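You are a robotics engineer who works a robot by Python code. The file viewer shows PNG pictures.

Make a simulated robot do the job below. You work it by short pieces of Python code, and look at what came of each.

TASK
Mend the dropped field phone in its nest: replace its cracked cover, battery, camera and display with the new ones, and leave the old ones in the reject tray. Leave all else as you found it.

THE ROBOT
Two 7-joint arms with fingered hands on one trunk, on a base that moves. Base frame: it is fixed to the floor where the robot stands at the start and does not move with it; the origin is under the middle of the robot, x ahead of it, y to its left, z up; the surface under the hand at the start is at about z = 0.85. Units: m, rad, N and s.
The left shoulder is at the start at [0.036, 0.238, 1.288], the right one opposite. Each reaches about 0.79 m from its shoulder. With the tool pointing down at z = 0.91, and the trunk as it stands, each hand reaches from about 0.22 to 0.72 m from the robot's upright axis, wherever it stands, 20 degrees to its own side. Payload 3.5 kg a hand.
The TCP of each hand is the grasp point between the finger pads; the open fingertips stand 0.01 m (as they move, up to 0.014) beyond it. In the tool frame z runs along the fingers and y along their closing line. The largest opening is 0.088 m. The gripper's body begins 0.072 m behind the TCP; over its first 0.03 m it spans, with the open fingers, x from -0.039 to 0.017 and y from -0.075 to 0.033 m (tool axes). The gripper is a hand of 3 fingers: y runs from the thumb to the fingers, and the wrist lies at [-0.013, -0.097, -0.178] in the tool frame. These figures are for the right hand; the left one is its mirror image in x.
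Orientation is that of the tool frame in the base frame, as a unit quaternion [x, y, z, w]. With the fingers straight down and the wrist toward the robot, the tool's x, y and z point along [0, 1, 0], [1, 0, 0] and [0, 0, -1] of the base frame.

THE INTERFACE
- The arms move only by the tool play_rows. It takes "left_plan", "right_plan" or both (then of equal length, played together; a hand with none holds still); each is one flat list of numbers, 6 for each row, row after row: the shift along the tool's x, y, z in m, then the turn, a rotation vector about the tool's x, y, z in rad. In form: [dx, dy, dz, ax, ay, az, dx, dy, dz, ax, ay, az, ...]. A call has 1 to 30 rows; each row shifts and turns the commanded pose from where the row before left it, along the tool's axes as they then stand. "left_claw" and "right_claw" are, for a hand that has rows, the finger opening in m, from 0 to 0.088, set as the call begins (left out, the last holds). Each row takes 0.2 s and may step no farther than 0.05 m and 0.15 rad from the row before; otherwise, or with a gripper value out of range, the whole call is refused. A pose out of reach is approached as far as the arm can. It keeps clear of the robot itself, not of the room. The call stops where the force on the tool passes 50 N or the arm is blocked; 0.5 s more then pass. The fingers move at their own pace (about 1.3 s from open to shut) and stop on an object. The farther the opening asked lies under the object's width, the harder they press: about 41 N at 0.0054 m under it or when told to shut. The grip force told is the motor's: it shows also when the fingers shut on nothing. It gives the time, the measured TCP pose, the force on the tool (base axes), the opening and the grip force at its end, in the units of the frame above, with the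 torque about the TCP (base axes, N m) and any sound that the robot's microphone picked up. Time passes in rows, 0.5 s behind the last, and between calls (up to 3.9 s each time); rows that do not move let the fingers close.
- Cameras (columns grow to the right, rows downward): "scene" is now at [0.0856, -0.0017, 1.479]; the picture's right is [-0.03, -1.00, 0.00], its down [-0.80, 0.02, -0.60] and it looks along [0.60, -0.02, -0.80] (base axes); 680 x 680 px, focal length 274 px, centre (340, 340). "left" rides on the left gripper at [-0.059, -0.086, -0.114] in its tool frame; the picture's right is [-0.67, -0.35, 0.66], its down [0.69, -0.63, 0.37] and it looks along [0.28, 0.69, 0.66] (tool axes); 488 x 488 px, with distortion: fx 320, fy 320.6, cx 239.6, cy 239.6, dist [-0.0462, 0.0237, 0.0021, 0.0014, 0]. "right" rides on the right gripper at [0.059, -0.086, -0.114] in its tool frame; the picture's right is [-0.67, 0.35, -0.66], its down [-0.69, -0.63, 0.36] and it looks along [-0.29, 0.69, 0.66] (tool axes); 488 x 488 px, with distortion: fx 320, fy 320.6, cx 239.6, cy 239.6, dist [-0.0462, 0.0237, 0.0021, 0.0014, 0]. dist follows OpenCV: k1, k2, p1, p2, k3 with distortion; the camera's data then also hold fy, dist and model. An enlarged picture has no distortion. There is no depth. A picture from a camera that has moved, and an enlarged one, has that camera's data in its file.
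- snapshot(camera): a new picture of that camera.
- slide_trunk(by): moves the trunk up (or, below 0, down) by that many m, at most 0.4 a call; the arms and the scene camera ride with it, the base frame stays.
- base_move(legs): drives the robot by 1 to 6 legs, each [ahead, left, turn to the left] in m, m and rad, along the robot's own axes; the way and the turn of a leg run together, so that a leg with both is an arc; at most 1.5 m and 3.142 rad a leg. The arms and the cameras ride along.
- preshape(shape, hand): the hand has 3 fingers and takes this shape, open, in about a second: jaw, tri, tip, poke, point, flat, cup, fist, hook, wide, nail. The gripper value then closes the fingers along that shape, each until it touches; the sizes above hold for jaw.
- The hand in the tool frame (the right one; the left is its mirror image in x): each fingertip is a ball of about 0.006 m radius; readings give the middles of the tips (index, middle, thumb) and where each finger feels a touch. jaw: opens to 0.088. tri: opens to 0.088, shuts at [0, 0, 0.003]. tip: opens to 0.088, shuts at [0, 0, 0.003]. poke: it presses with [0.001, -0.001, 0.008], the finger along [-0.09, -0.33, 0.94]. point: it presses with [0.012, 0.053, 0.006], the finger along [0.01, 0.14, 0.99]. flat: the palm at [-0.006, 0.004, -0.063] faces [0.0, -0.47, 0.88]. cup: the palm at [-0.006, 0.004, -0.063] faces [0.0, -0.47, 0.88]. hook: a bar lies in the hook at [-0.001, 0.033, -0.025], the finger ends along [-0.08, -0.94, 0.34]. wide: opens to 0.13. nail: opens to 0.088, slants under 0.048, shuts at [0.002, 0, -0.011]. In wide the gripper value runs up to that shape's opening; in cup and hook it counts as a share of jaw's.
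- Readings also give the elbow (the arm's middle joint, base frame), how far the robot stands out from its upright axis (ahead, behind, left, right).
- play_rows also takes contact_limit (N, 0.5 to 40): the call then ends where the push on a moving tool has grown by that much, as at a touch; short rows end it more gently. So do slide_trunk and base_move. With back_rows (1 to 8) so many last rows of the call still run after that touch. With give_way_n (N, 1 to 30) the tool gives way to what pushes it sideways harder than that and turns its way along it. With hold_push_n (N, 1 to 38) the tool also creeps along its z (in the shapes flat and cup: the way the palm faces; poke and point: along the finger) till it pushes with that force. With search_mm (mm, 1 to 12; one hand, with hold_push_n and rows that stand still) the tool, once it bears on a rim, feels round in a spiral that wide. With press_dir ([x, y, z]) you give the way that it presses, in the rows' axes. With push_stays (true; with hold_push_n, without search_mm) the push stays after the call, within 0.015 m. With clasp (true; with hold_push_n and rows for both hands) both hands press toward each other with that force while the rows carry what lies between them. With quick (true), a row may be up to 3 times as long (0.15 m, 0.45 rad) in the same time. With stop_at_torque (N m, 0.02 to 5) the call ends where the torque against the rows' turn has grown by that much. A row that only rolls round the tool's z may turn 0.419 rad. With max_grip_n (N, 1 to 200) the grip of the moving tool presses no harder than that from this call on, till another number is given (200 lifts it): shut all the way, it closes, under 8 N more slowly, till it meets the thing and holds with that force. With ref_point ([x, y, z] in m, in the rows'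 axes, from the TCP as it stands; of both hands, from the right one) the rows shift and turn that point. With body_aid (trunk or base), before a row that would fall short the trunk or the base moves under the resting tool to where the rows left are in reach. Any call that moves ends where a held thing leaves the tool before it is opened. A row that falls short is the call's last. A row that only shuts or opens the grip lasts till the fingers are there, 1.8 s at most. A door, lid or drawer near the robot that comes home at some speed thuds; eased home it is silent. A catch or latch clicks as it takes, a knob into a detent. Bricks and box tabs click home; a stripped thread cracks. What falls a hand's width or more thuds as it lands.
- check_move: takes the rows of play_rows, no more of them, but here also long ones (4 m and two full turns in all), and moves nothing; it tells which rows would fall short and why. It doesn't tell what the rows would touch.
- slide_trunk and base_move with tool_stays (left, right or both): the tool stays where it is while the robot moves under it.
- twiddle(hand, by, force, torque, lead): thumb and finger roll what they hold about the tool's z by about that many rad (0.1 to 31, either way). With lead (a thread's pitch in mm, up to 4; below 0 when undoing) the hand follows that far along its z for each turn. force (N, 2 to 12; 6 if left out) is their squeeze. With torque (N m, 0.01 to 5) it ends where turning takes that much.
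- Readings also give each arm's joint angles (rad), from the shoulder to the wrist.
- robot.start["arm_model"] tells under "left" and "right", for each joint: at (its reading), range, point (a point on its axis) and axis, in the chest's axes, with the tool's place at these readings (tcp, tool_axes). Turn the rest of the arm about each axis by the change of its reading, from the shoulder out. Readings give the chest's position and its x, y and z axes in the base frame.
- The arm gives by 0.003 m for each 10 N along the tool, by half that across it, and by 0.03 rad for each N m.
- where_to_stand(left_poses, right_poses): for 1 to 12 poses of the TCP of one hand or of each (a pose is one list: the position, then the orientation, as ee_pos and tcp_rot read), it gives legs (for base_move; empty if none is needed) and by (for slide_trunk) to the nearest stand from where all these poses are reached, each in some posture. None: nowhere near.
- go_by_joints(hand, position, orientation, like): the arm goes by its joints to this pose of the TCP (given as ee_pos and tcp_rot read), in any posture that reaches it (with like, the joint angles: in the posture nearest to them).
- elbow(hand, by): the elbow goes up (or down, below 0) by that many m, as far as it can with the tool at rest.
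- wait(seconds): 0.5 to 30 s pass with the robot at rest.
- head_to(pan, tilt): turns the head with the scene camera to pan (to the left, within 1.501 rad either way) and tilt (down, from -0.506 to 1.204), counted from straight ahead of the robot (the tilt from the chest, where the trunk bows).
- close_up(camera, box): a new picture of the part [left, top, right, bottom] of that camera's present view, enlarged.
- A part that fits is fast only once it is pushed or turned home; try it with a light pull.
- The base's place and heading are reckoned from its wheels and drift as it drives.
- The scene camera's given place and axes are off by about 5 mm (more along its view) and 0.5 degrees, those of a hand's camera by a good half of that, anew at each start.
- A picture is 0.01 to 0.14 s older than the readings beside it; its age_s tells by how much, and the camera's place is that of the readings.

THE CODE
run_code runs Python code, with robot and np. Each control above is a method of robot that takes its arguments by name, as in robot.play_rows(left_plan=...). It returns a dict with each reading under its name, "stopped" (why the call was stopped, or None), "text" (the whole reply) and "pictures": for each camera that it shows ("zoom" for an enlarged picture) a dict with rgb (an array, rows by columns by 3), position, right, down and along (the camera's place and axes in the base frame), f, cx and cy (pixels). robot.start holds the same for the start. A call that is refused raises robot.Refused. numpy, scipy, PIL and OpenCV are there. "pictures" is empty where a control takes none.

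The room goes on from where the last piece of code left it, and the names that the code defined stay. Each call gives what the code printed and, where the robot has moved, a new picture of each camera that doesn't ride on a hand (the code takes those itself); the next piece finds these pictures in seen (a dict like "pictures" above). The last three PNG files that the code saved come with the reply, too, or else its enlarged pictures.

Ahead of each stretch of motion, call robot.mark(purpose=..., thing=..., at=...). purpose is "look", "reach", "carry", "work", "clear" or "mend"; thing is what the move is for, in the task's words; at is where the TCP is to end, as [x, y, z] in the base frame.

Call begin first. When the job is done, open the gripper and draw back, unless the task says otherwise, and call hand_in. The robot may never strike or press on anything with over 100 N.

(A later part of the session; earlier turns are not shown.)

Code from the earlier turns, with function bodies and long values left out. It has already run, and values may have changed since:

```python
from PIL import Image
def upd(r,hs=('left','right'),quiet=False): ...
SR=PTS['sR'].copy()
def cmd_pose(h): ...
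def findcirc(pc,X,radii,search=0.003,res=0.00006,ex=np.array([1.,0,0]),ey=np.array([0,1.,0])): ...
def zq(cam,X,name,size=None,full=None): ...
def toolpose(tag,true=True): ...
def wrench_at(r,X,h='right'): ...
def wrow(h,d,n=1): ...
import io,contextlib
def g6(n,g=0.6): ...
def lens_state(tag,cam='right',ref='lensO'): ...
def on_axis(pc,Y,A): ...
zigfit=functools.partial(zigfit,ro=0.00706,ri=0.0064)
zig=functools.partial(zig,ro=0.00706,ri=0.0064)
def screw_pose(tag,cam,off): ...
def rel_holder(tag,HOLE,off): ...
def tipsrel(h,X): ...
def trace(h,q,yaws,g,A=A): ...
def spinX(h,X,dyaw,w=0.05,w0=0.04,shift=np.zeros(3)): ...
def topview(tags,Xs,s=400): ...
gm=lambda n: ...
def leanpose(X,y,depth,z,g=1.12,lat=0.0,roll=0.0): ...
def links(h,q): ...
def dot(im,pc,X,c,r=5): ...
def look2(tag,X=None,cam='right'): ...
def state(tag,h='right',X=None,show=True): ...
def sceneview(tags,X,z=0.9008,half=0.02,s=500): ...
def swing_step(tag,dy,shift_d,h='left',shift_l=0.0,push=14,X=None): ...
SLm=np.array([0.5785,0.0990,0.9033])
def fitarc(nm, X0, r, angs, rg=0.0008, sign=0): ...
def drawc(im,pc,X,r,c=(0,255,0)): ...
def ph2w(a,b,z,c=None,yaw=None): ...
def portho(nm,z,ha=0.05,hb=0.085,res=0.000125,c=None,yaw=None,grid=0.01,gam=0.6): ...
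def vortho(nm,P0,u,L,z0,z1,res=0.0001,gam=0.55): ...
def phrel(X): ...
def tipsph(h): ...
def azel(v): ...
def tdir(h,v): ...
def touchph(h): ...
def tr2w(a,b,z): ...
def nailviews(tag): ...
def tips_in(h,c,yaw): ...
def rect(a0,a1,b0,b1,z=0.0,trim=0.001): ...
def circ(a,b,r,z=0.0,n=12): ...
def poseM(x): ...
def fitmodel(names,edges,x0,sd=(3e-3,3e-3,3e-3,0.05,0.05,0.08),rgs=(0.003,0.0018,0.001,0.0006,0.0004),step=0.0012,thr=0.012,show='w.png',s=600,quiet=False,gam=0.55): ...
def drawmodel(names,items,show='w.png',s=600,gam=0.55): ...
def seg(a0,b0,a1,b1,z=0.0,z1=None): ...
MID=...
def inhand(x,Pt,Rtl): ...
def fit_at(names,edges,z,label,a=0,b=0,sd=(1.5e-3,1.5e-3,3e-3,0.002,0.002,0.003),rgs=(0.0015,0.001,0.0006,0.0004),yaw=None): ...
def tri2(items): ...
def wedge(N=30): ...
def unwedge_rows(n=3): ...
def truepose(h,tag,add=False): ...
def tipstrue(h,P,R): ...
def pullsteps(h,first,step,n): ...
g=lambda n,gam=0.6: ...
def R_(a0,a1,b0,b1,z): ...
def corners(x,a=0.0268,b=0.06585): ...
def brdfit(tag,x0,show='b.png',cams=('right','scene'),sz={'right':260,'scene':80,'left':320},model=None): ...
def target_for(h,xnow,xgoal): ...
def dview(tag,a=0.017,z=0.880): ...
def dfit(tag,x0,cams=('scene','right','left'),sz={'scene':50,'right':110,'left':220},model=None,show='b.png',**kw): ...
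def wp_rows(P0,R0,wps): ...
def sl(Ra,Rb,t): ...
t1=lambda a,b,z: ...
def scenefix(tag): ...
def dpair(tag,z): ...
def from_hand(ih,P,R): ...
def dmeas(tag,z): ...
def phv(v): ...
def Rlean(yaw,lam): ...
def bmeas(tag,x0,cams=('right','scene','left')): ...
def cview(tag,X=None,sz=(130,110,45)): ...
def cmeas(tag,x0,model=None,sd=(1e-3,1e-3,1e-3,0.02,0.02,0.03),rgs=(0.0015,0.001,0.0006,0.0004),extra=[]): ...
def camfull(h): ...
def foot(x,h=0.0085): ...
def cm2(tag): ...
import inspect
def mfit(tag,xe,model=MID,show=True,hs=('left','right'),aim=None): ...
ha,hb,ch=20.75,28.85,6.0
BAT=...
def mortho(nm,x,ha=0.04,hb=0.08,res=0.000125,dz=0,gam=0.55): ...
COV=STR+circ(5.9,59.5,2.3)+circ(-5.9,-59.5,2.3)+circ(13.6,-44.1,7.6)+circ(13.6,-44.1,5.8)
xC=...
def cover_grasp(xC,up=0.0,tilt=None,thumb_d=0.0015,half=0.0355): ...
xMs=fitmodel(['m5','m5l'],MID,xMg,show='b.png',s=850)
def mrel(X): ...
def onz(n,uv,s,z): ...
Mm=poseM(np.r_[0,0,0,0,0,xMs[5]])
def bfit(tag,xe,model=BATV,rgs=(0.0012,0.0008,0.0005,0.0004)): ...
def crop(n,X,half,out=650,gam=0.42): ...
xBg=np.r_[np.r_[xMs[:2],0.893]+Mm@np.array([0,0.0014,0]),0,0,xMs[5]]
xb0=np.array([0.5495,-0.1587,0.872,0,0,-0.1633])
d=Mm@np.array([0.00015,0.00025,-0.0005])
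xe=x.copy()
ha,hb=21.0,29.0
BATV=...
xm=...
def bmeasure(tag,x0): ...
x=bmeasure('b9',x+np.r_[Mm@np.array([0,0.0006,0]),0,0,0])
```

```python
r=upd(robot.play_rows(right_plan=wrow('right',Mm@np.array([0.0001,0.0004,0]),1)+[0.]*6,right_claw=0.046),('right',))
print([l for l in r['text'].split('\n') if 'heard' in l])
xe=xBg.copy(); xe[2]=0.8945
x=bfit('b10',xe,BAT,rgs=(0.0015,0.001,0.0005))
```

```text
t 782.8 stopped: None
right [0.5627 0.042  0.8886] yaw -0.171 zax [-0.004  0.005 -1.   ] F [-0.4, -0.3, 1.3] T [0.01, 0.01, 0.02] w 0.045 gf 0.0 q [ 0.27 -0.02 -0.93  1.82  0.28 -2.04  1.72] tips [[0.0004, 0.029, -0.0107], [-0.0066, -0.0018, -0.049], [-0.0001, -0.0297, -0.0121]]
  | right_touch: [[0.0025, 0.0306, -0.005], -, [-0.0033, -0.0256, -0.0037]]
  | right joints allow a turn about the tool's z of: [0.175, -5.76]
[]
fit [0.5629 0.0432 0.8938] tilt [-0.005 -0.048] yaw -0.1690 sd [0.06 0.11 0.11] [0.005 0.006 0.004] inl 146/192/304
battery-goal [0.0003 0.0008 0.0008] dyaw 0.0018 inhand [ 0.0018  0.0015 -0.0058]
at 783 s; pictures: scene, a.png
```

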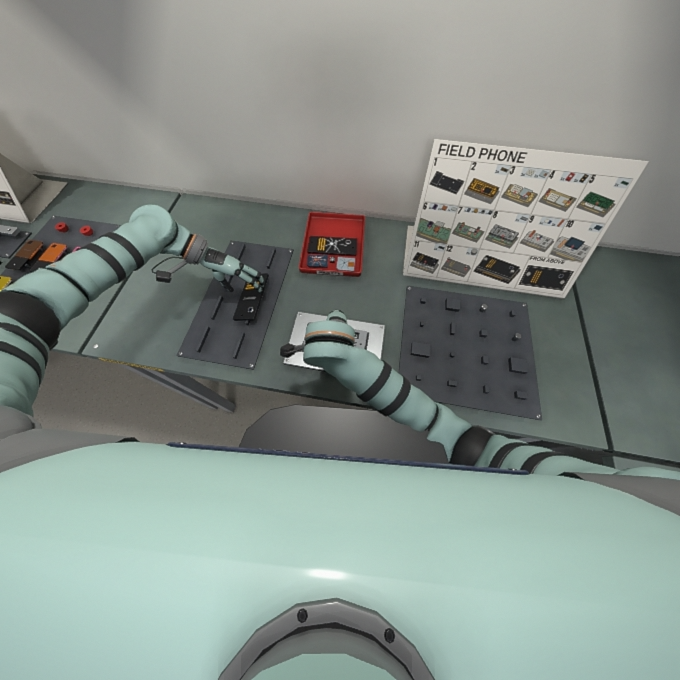

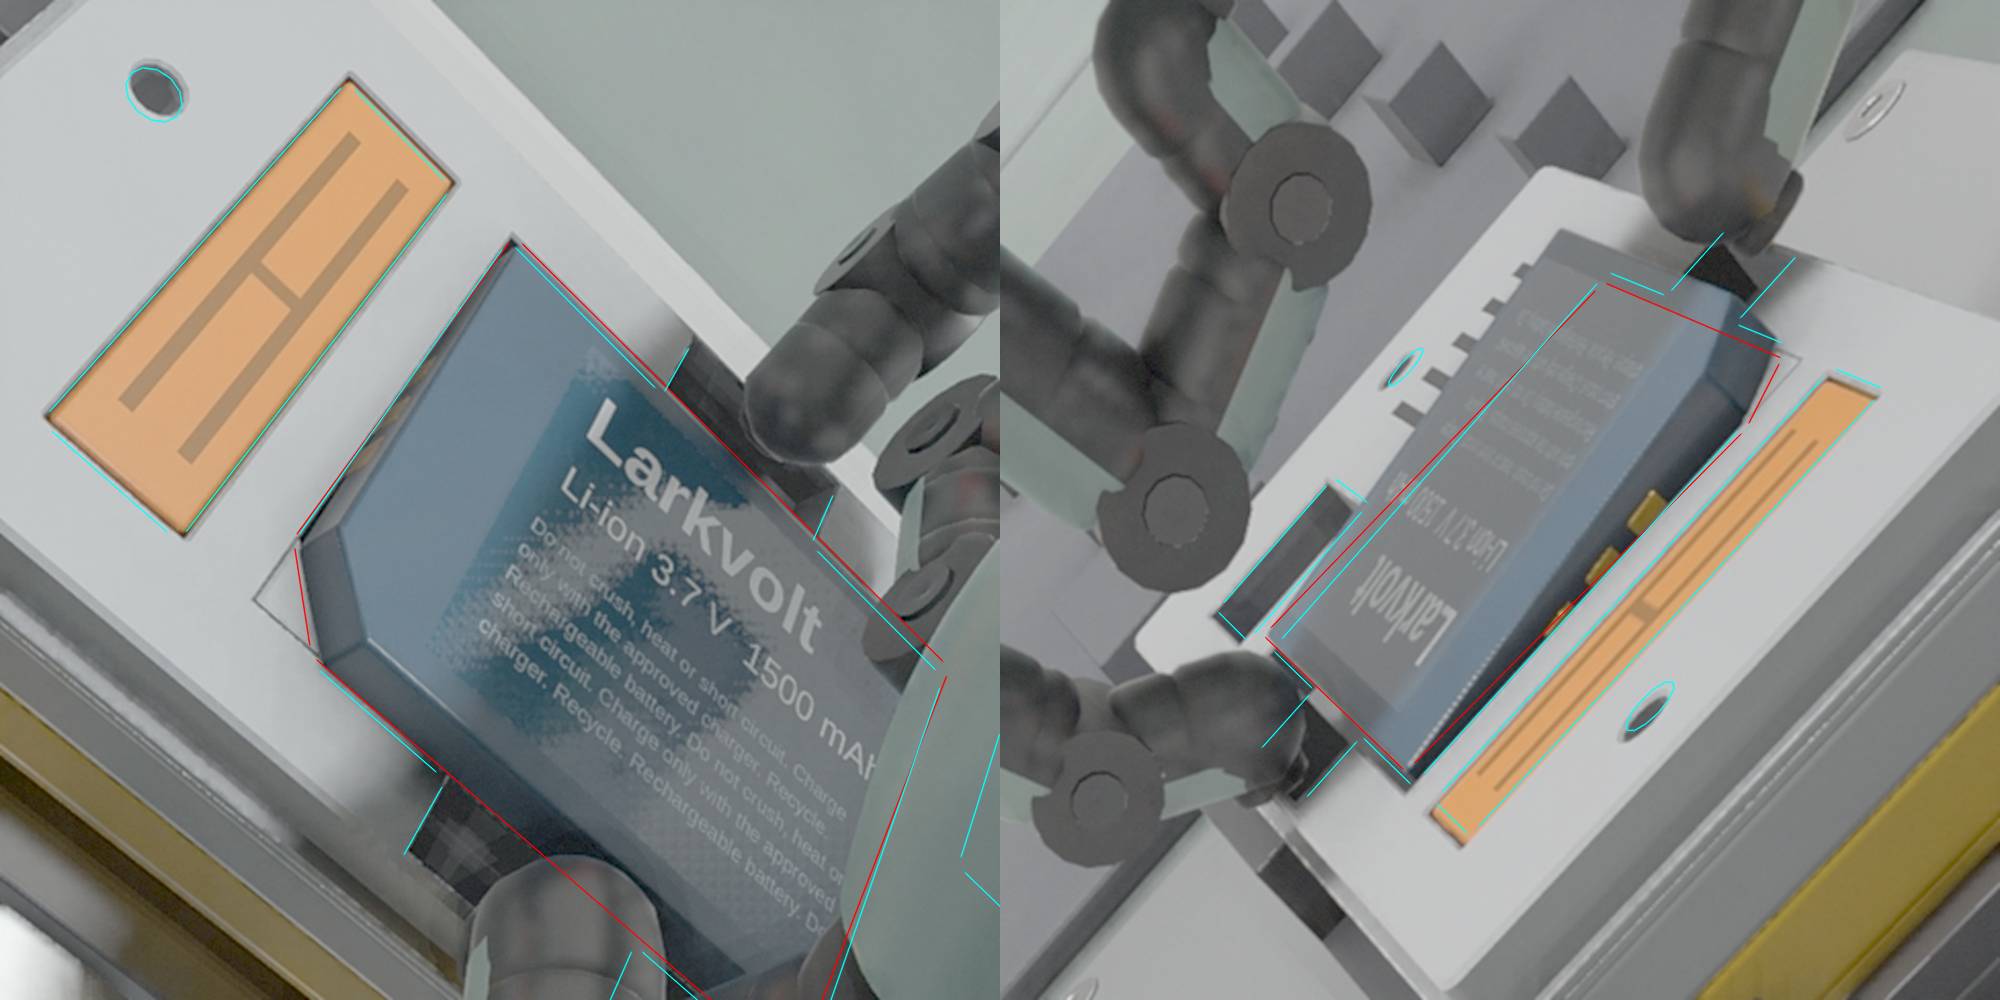

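```python
for nm,a,b in (('top ch-left',(340,526),(705,368)),('top ch-near',(367,642),(732,288)),('top far-left',(516,250),(407,772)),('bot ch-left',(300,549),(748,409)),('bot ch-near',(328,669),(776,341)),('bay far-left',(513,236),(410,791)),('bay near-left',(253,600),(803,357))):
    X,e=tri2([('b10r',a,1000),('b10l',b,1000)]); print(nm,mrel(X),e)
xe=np.r_[np.r_[xMs[:2],0.8962]+Mm@np.array([0,0.0015,0]),0,0.1,xMs[5]]
x=fitmodel(['b10l','b10r'],BATV,xe,show=None,rgs=(0.001,0.0006,0.0004),sd=(1.5e-3,1.5e-3,1.5e-3,0.03,0.03,0.02))
xm=fitmodel(['b10l','b10r'],MID[6:38],xMs,show=None,rgs=(0.001,0.0006,0.0003),sd=(1e-3,1e-3,0.3e-3,0.002,0.002,0.01)); print(mrel(xm[:3]),mrel(x[:3]))
drawmodel(['b10r','b10l'],[(BATV,x,(255,0,0)),(MID,xm,(0,255,255))],'a.png',1000,0.45)
tips_in('right',xm[:2],xm[5]); print(phrel(toolpose('b10R')[0]),phrel(cmd_pose('right')[0]))
```

```text
top ch-left [-14.94  30.18 898.43] [0.2, 0.2]
top ch-near [-20.86  24.14 899.18] [0.1, 0.1]
top far-left [ 20.76  29.92 894.03] [0.2, 0.2]
bot ch-left [-15.47  30.37 893.76] [0.1, 0.1]
bot ch-near [-21.06  23.65 893.56] [0.1, 0.1]
bay far-left [ 21.84  30.82 893.36] [0.2, 0.2]
bay near-left [-20.78  30.9  893.44] [0.1, 0.1]
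fit [0.5628 0.0425 0.8967] tilt [-0.001  0.108] yaw -0.1692 sd [0.05 0.1  0.06] [0.002 0.003 0.003] inl 246/309/458
fit [0.563  0.0412 0.8933] tilt [ 0.001 -0.002] yaw -0.1680 sd [0.06 0.05 0.07] [0.001 0.003 0.001] inl 238/243/300
[  0.64   0.16 893.28] [  0.28   1.36 896.68]
tips [[0.0287, 0.001, 0.8992], [-0.002, -0.0061, 0.9376], [-0.03, 0.0007, 0.9008]] touch [[0.0302, 0.0031, 0.8935], None, [-0.026, -0.0025, 0.8924]]
[-0.0014  0.0005  0.8895] [-0.0013  0.0005  0.888 ]
at 783 s; pictures: scene, a.png
```

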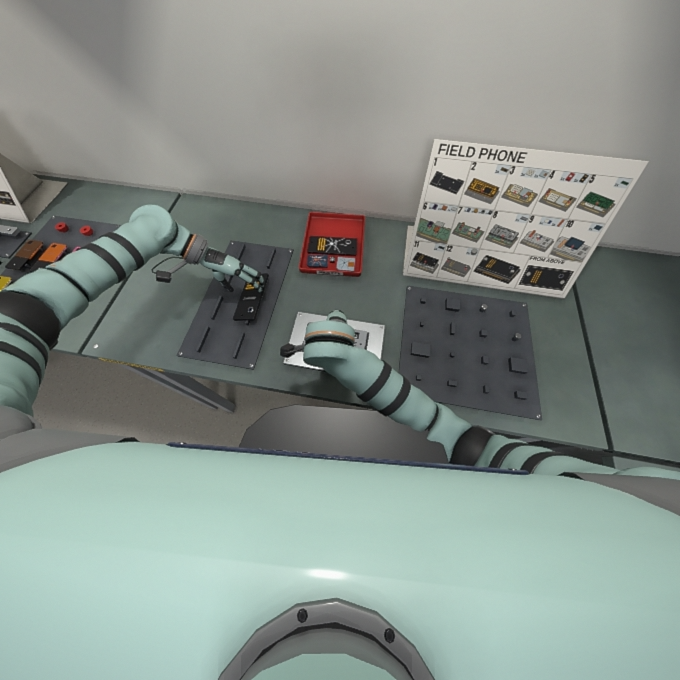

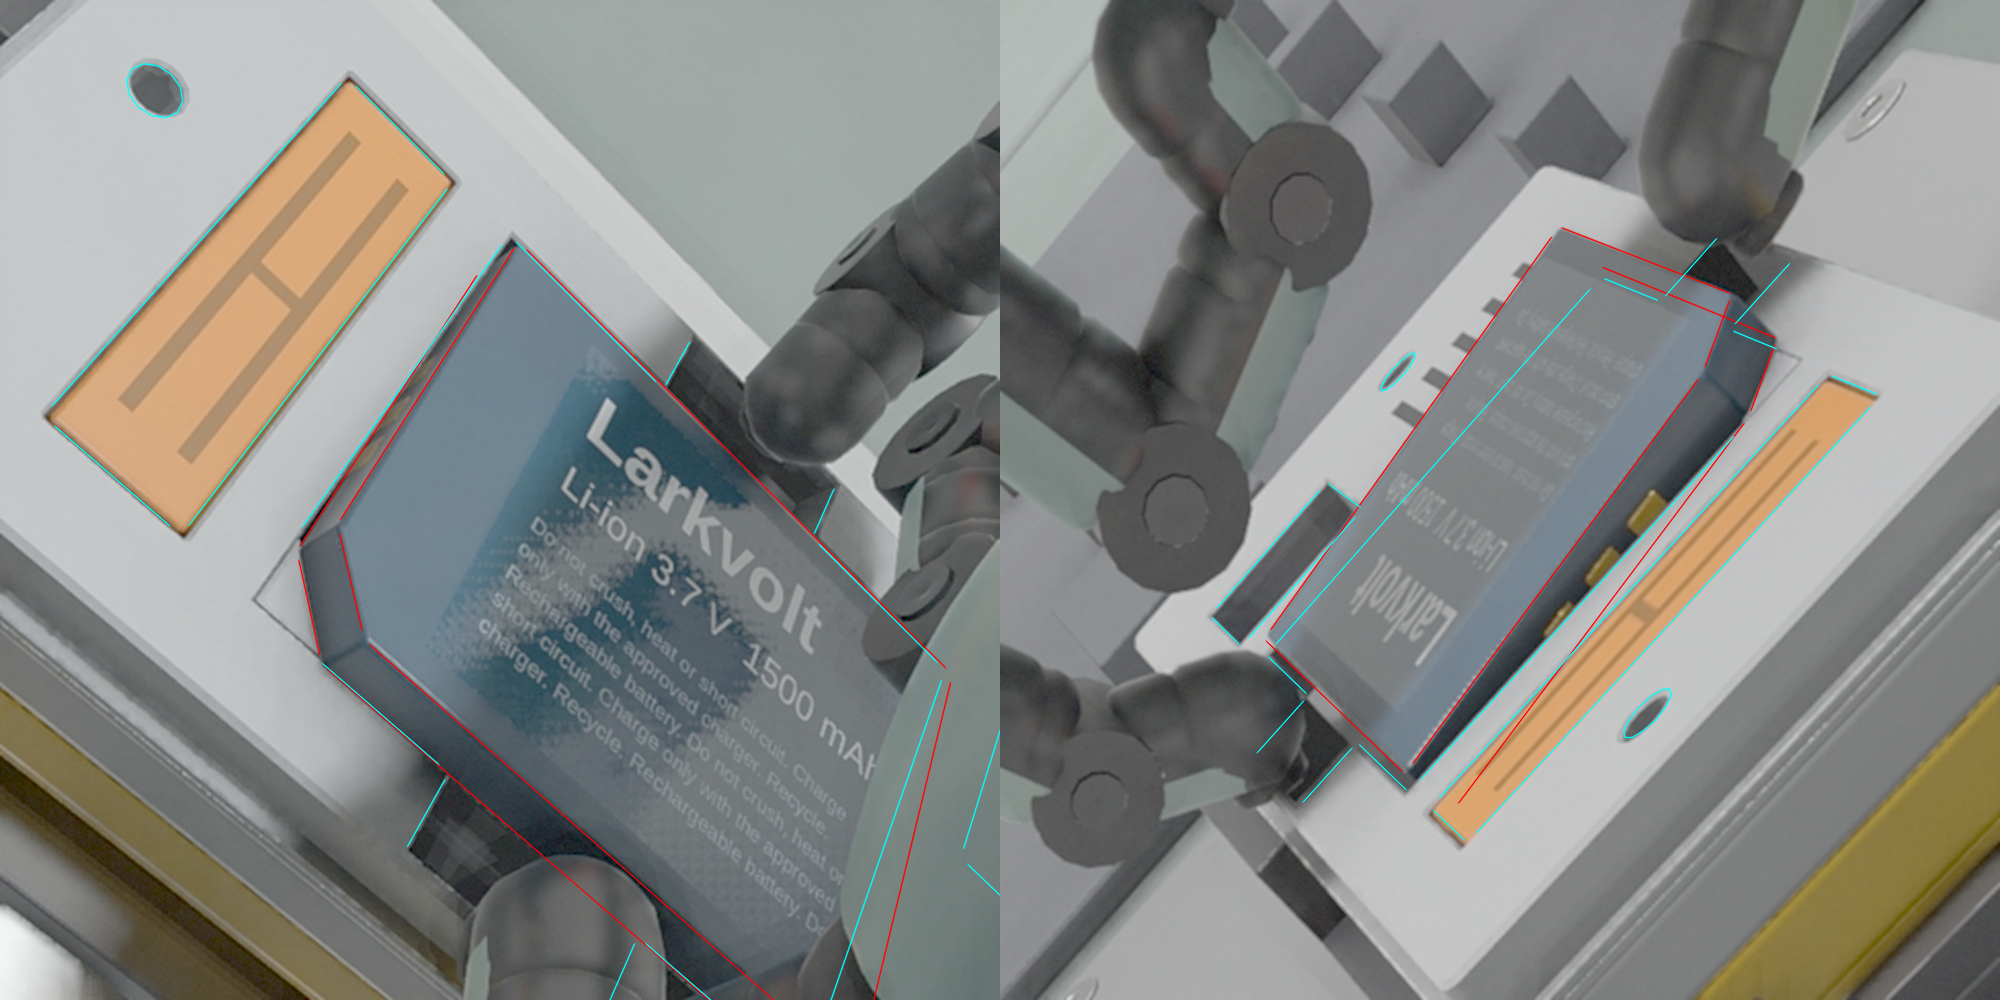

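```python
robot.mark(purpose='work',thing='new battery, nudge into its bay and press home',at=[float(v) for v in cmd_pose('right')[0]])
r=upd(robot.play_rows(right_plan=wrow('right',Mm@np.array([0.001,0.0005,0.003]),1)),('right',),True)
r=upd(robot.play_rows(right_plan=[0.]*18,right_claw=0.026,max_grip_n=3),('right',))
tips_in('right',xm[:2],xm[5]); print([l for l in r['text'].split('\n') if 'heard' in l])
xe=xBg.copy(); xe[2]=0.8942; xe[:2]+=(Mm@[0.0006,0,0])[:2]
x=bfit('b11',xe,BAT,rgs=(0.001,0.0006,0.0004))
```

```text
t 785.1 stopped: None
right [0.5622 0.042  0.8903] yaw -0.171 zax [-0.005  0.006 -1.   ] F [-0.3, -0.3, 0.5] T [0.04, 0.0, 0.01] w 0.0256 gf 0.1 q [ 0.27 -0.02 -0.92  1.83  0.28 -2.05  1.72] tips [[0.0026, 0.0189, -0.0103], [-0.0069, -0.0033, -0.0395], [0.0011, -0.0188, -0.0123]]
  | left_mean force: [-0.16, -0.14, 0.0]
  | right_mean force: [-0.08, 0.08, 0.21]
  | right joints allow a turn about the tool's z of: [0.175, -5.76]
tips [[0.0181, 0.0031, 0.9005], [-0.004, -0.0065, 0.9298], [-0.0196, 0.0017, 0.9027]] touch []
[]
fit [0.5635 0.0427 0.8943] tilt [-0.003  0.007] yaw -0.1717 sd [0.07 0.08 0.06] [0.002 0.004 0.005] inl 169/183/304
battery-goal [0.0009 0.0003 0.0013] dyaw -0.0009 inhand [ 0.0009  0.0012 -0.0033]
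at 785 s; pictures: scene, a.png
```

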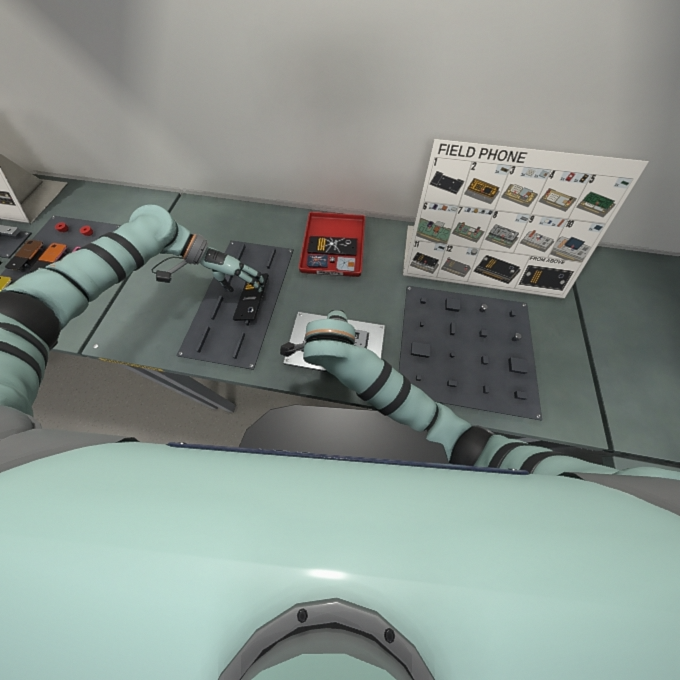

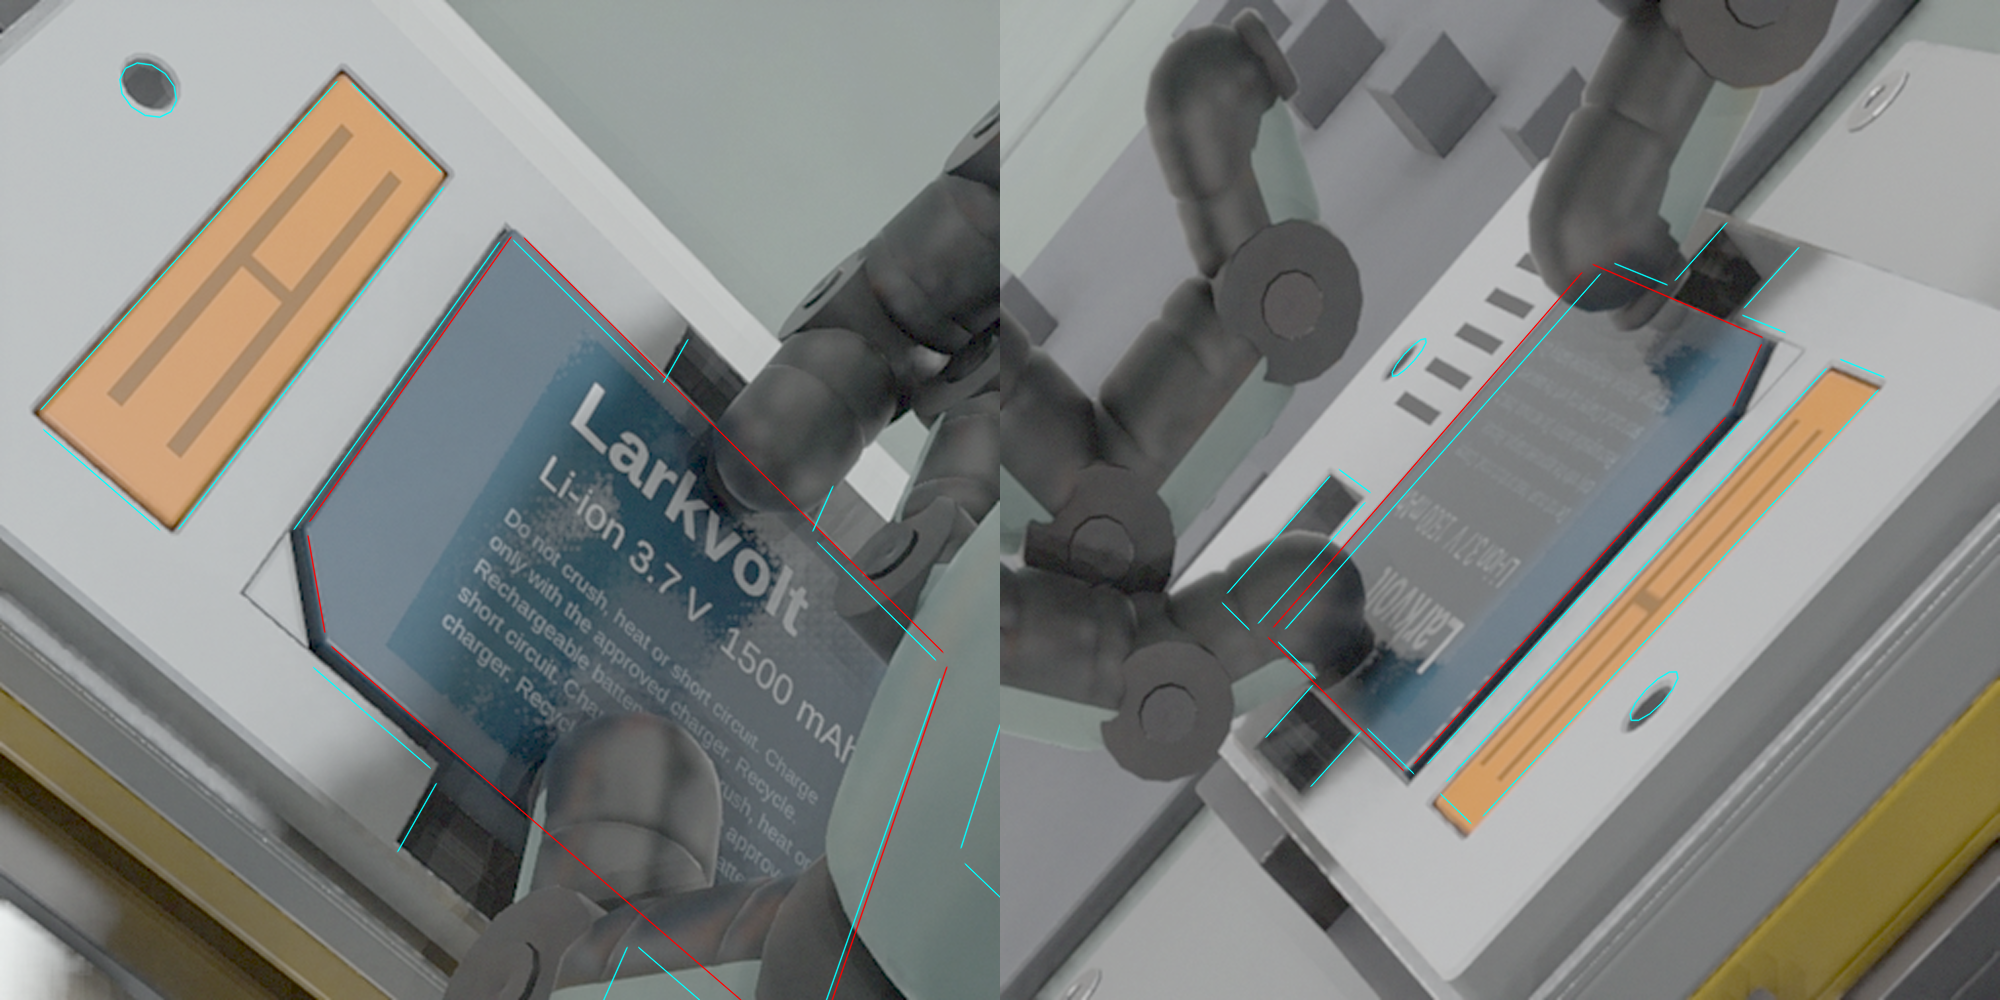

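```python
r=upd(robot.play_rows(right_plan=wrow('right',[0,0,-0.002],1)+[0.]*24,hold_push_n=8),('right',))
tips_in('right',xm[:2],xm[5]); print([l for l in r['text'].split('\n') if 'heard' in l])
xe=x.copy(); xe[2]=0.8932
x=bfit('b12',xe,BAT,rgs=(0.0008,0.0005,0.0004))
```

```text
t 786.5 stopped: None
right [0.5627 0.0416 0.8887] yaw -0.163 zax [ 0.004  0.008 -1.   ] F [-0.1, 0.2, 9.7] T [0.0, -0.06, 0.01] w 0.0259 gf 0.1 q [ 0.27 -0.01 -0.93  1.82  0.28 -2.02  1.71] tips [[0.0009, 0.0189, -0.0107], [-0.0069, -0.0033, -0.0395], [0.0008, -0.0193, -0.0117]]
  | left_mean force: [-0.11, 0.03, -0.06]
  | right_mean force: [0.65, -0.21, 7.98]
  | right_touch: [[0.0046, 0.0152, -0.0053], -, [-0.0004, -0.0178, -0.005]]
  | right joints allow a turn about the tool's z of: [0.175, -5.76]
  | heard: snap
tips [[0.0186, 0.0012, 0.8994], [-0.0037, -0.0069, 0.9281], [-0.0197, 0.0009, 0.9004]] touch [[0.0148, 0.005, 0.8941], None, [-0.0181, -0.0002, 0.8937]]
['heard: snap']
fit [0.5635 0.0431 0.8934] tilt [-0.004  0.   ] yaw -0.1755 sd [0.09 0.1  0.06] [0.002 0.004 0.006] inl 153/167/304
battery-goal [0.0008 0.0007 0.0004] dyaw -0.0047 inhand [ 0.0023  0.0009 -0.0084]
at 787 s; pictures: scene, a.png
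```

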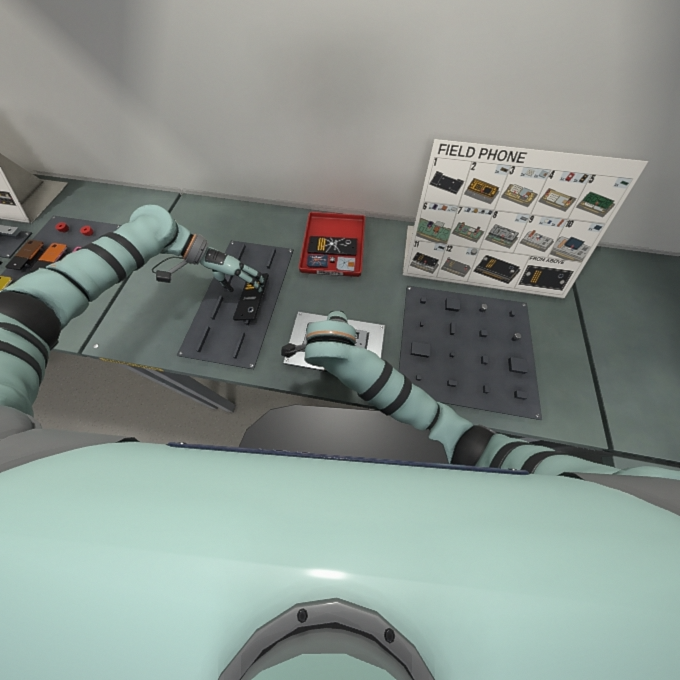

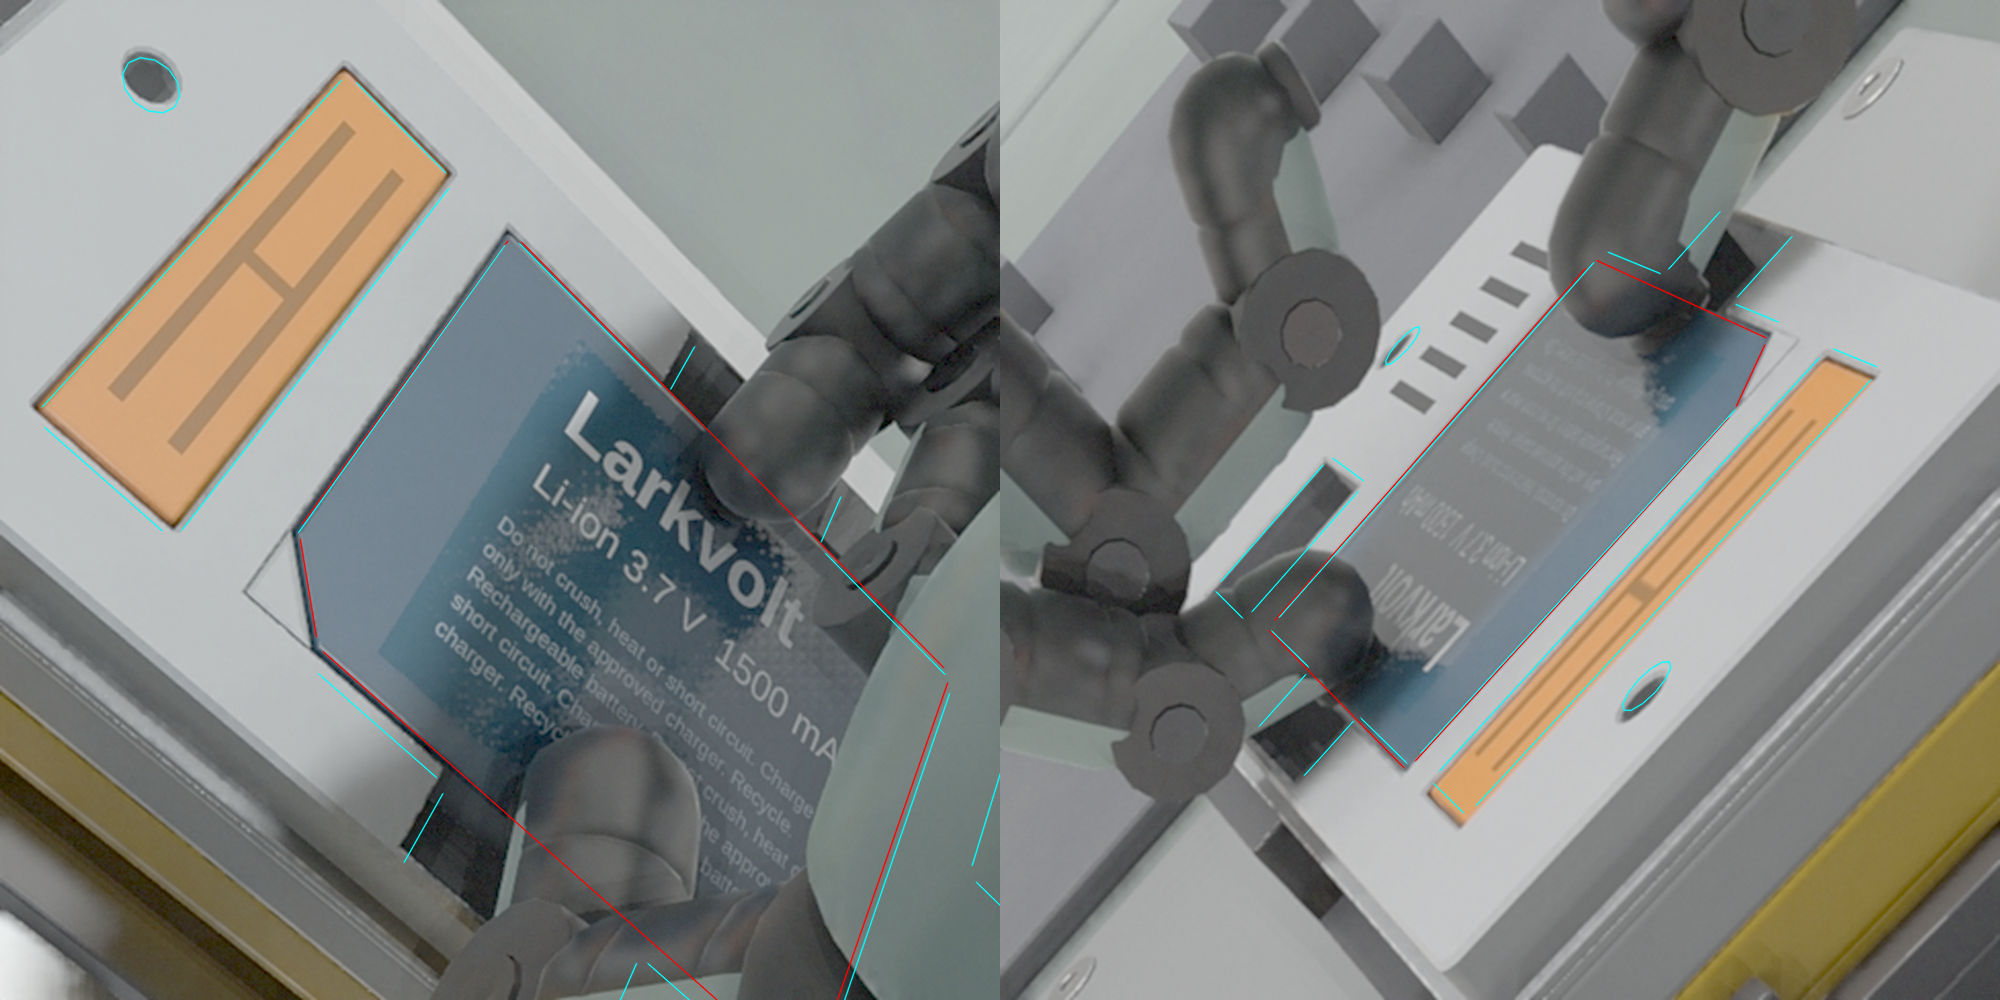

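```python
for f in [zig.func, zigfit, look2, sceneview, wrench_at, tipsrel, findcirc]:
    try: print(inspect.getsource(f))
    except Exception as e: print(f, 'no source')
print(zig.keywords,SLm,SR)
import types
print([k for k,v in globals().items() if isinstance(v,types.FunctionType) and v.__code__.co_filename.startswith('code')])
import linecache
hits=[]
for i in range(1,333):
    src=''.join(linecache.getlines('code%d'%i))
    if 'twiddle' in src: hits.append(i)
print('twiddle in',hits)
```

```text
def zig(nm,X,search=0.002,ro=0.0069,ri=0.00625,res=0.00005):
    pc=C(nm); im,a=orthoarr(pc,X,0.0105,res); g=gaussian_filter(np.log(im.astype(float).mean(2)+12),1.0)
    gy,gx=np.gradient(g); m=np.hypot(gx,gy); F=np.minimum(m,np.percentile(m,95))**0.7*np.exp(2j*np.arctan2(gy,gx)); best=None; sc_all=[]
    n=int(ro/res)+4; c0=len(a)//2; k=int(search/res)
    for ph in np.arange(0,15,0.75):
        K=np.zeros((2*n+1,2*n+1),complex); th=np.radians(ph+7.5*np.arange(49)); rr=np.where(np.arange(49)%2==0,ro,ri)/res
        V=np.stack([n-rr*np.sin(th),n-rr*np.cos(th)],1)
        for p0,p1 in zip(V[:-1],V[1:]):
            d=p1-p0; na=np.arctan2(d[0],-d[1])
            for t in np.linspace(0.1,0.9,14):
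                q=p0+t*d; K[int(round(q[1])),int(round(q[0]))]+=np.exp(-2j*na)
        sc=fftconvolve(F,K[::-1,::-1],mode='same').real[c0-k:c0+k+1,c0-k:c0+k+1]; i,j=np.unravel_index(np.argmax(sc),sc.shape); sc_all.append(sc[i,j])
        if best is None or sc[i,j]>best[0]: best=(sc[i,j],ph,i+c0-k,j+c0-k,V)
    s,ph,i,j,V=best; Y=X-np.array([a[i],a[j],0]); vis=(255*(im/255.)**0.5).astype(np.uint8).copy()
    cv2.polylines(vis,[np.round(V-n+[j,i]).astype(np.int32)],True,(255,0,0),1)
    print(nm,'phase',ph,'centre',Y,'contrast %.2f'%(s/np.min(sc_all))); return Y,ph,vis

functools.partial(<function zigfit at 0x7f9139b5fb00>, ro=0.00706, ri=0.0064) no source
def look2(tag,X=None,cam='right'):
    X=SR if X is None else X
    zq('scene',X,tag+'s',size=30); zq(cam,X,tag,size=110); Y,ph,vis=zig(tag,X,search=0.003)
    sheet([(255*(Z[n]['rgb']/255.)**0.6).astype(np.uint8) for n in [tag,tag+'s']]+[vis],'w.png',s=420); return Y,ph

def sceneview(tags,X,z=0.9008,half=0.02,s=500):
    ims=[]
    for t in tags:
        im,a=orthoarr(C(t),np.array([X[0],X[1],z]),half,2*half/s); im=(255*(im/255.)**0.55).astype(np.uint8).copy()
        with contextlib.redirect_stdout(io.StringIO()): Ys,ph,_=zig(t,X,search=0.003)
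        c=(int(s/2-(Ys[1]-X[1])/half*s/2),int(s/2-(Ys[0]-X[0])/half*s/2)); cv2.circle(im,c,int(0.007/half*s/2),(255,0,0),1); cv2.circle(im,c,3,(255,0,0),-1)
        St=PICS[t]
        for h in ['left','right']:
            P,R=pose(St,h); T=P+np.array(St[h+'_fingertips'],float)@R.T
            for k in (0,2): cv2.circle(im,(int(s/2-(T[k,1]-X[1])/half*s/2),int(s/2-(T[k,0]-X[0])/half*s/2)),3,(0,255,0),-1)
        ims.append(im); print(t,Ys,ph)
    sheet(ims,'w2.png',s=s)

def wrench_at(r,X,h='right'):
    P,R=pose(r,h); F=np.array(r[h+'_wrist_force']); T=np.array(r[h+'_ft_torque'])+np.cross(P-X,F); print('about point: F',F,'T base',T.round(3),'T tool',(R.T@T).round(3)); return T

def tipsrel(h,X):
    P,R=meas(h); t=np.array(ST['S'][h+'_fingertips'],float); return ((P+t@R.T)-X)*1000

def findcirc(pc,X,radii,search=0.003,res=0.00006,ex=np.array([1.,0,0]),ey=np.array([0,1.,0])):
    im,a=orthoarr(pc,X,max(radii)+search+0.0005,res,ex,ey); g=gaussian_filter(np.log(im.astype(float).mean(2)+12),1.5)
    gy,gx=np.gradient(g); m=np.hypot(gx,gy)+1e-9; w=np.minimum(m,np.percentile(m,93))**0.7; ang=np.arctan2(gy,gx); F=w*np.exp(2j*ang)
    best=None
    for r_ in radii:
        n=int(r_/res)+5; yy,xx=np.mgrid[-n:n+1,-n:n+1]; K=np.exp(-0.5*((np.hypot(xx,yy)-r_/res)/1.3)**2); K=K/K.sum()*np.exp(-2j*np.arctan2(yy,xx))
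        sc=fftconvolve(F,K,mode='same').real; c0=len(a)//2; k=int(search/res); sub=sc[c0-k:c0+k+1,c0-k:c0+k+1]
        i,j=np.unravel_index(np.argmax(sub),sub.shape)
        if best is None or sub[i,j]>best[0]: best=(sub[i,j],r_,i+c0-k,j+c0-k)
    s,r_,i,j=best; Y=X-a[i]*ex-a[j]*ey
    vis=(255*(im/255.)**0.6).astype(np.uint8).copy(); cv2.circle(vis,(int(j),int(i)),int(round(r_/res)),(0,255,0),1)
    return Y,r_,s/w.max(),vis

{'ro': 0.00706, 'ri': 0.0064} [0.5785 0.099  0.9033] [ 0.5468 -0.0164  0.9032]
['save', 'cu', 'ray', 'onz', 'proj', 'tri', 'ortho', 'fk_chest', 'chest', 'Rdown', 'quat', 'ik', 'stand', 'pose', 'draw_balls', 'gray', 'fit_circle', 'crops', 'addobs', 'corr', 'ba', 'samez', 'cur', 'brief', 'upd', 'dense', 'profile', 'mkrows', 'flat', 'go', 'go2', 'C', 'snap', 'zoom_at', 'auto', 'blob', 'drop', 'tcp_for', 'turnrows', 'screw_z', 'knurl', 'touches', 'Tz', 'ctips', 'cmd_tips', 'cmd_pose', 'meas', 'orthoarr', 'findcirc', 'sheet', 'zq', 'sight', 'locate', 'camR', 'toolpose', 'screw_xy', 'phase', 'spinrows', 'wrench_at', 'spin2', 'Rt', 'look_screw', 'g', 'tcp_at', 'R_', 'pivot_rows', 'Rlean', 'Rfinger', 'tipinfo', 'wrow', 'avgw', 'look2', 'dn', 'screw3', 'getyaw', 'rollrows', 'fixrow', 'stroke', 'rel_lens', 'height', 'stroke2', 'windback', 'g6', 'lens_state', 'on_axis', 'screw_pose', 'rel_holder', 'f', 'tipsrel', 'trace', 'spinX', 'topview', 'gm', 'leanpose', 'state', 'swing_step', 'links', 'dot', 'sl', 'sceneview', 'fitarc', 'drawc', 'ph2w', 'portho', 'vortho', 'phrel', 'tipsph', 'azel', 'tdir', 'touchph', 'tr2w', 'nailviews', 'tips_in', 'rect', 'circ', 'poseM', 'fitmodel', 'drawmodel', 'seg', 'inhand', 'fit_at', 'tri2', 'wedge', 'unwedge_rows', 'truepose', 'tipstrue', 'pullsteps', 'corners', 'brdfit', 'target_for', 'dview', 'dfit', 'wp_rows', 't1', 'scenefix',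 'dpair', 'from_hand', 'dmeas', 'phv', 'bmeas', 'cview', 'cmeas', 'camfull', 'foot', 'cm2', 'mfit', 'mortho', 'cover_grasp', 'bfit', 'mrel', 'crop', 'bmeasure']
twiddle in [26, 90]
at 787 s; pictures: none, as the robot has not moved
```

```python
truepose('left','c1L'); zq('left',xC[:3],'c1l',330); zq('scene',xC[:3],'c1')
xC=fitmodel(['c0','c1l'],COV,xC,show=None,sd=(3e-3,3e-3,3e-3,0.03,0.05,0.05),rgs=(0.0015,0.001,0.0006,0.0004))
COVO=rect(-30.35,30.35,-69.65,69.65,0,0.003)+rect(-30.35,30.35,-69.65,69.65,-0.0087,0.003)
drawmodel(['c1','c1l'],[(COV,xC,(255,0,0)),(COVO,xC,(0,255,255))],'a.png',950)
Image.fromarray(np.vstack([mortho('c0',xC),mortho('c1l',xC)])).save('b.png')
M=poseM(xC); print('low edge top/bottom',(xC[:3]+M@[-0.03035,0,0]),(xC[:3]+M@[-0.03035,0,-0.0087]))
Pt,Rtt=toolpose('c1L'); print('true-cmd',Pt-cmd_pose('left')[0])
```

```text
c1L left 3 bolts; true TCP (phone frame) [0.0899 0.2432 0.9017] cmd [0.0896 0.2424 0.9002]
fit [0.6899 0.2593 0.8726] tilt [-0.011 -0.296] yaw -1.6915 sd [0.06 0.12 0.08] [0.002 0.005 0.003] inl 399/433/600
low edge top/bottom [0.6934 0.2881 0.8637] [0.693  0.2856 0.8554]
true-cmd [0.0004 0.0008 0.0014]
at 787 s; pictures: scene, a.png, b.png
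```

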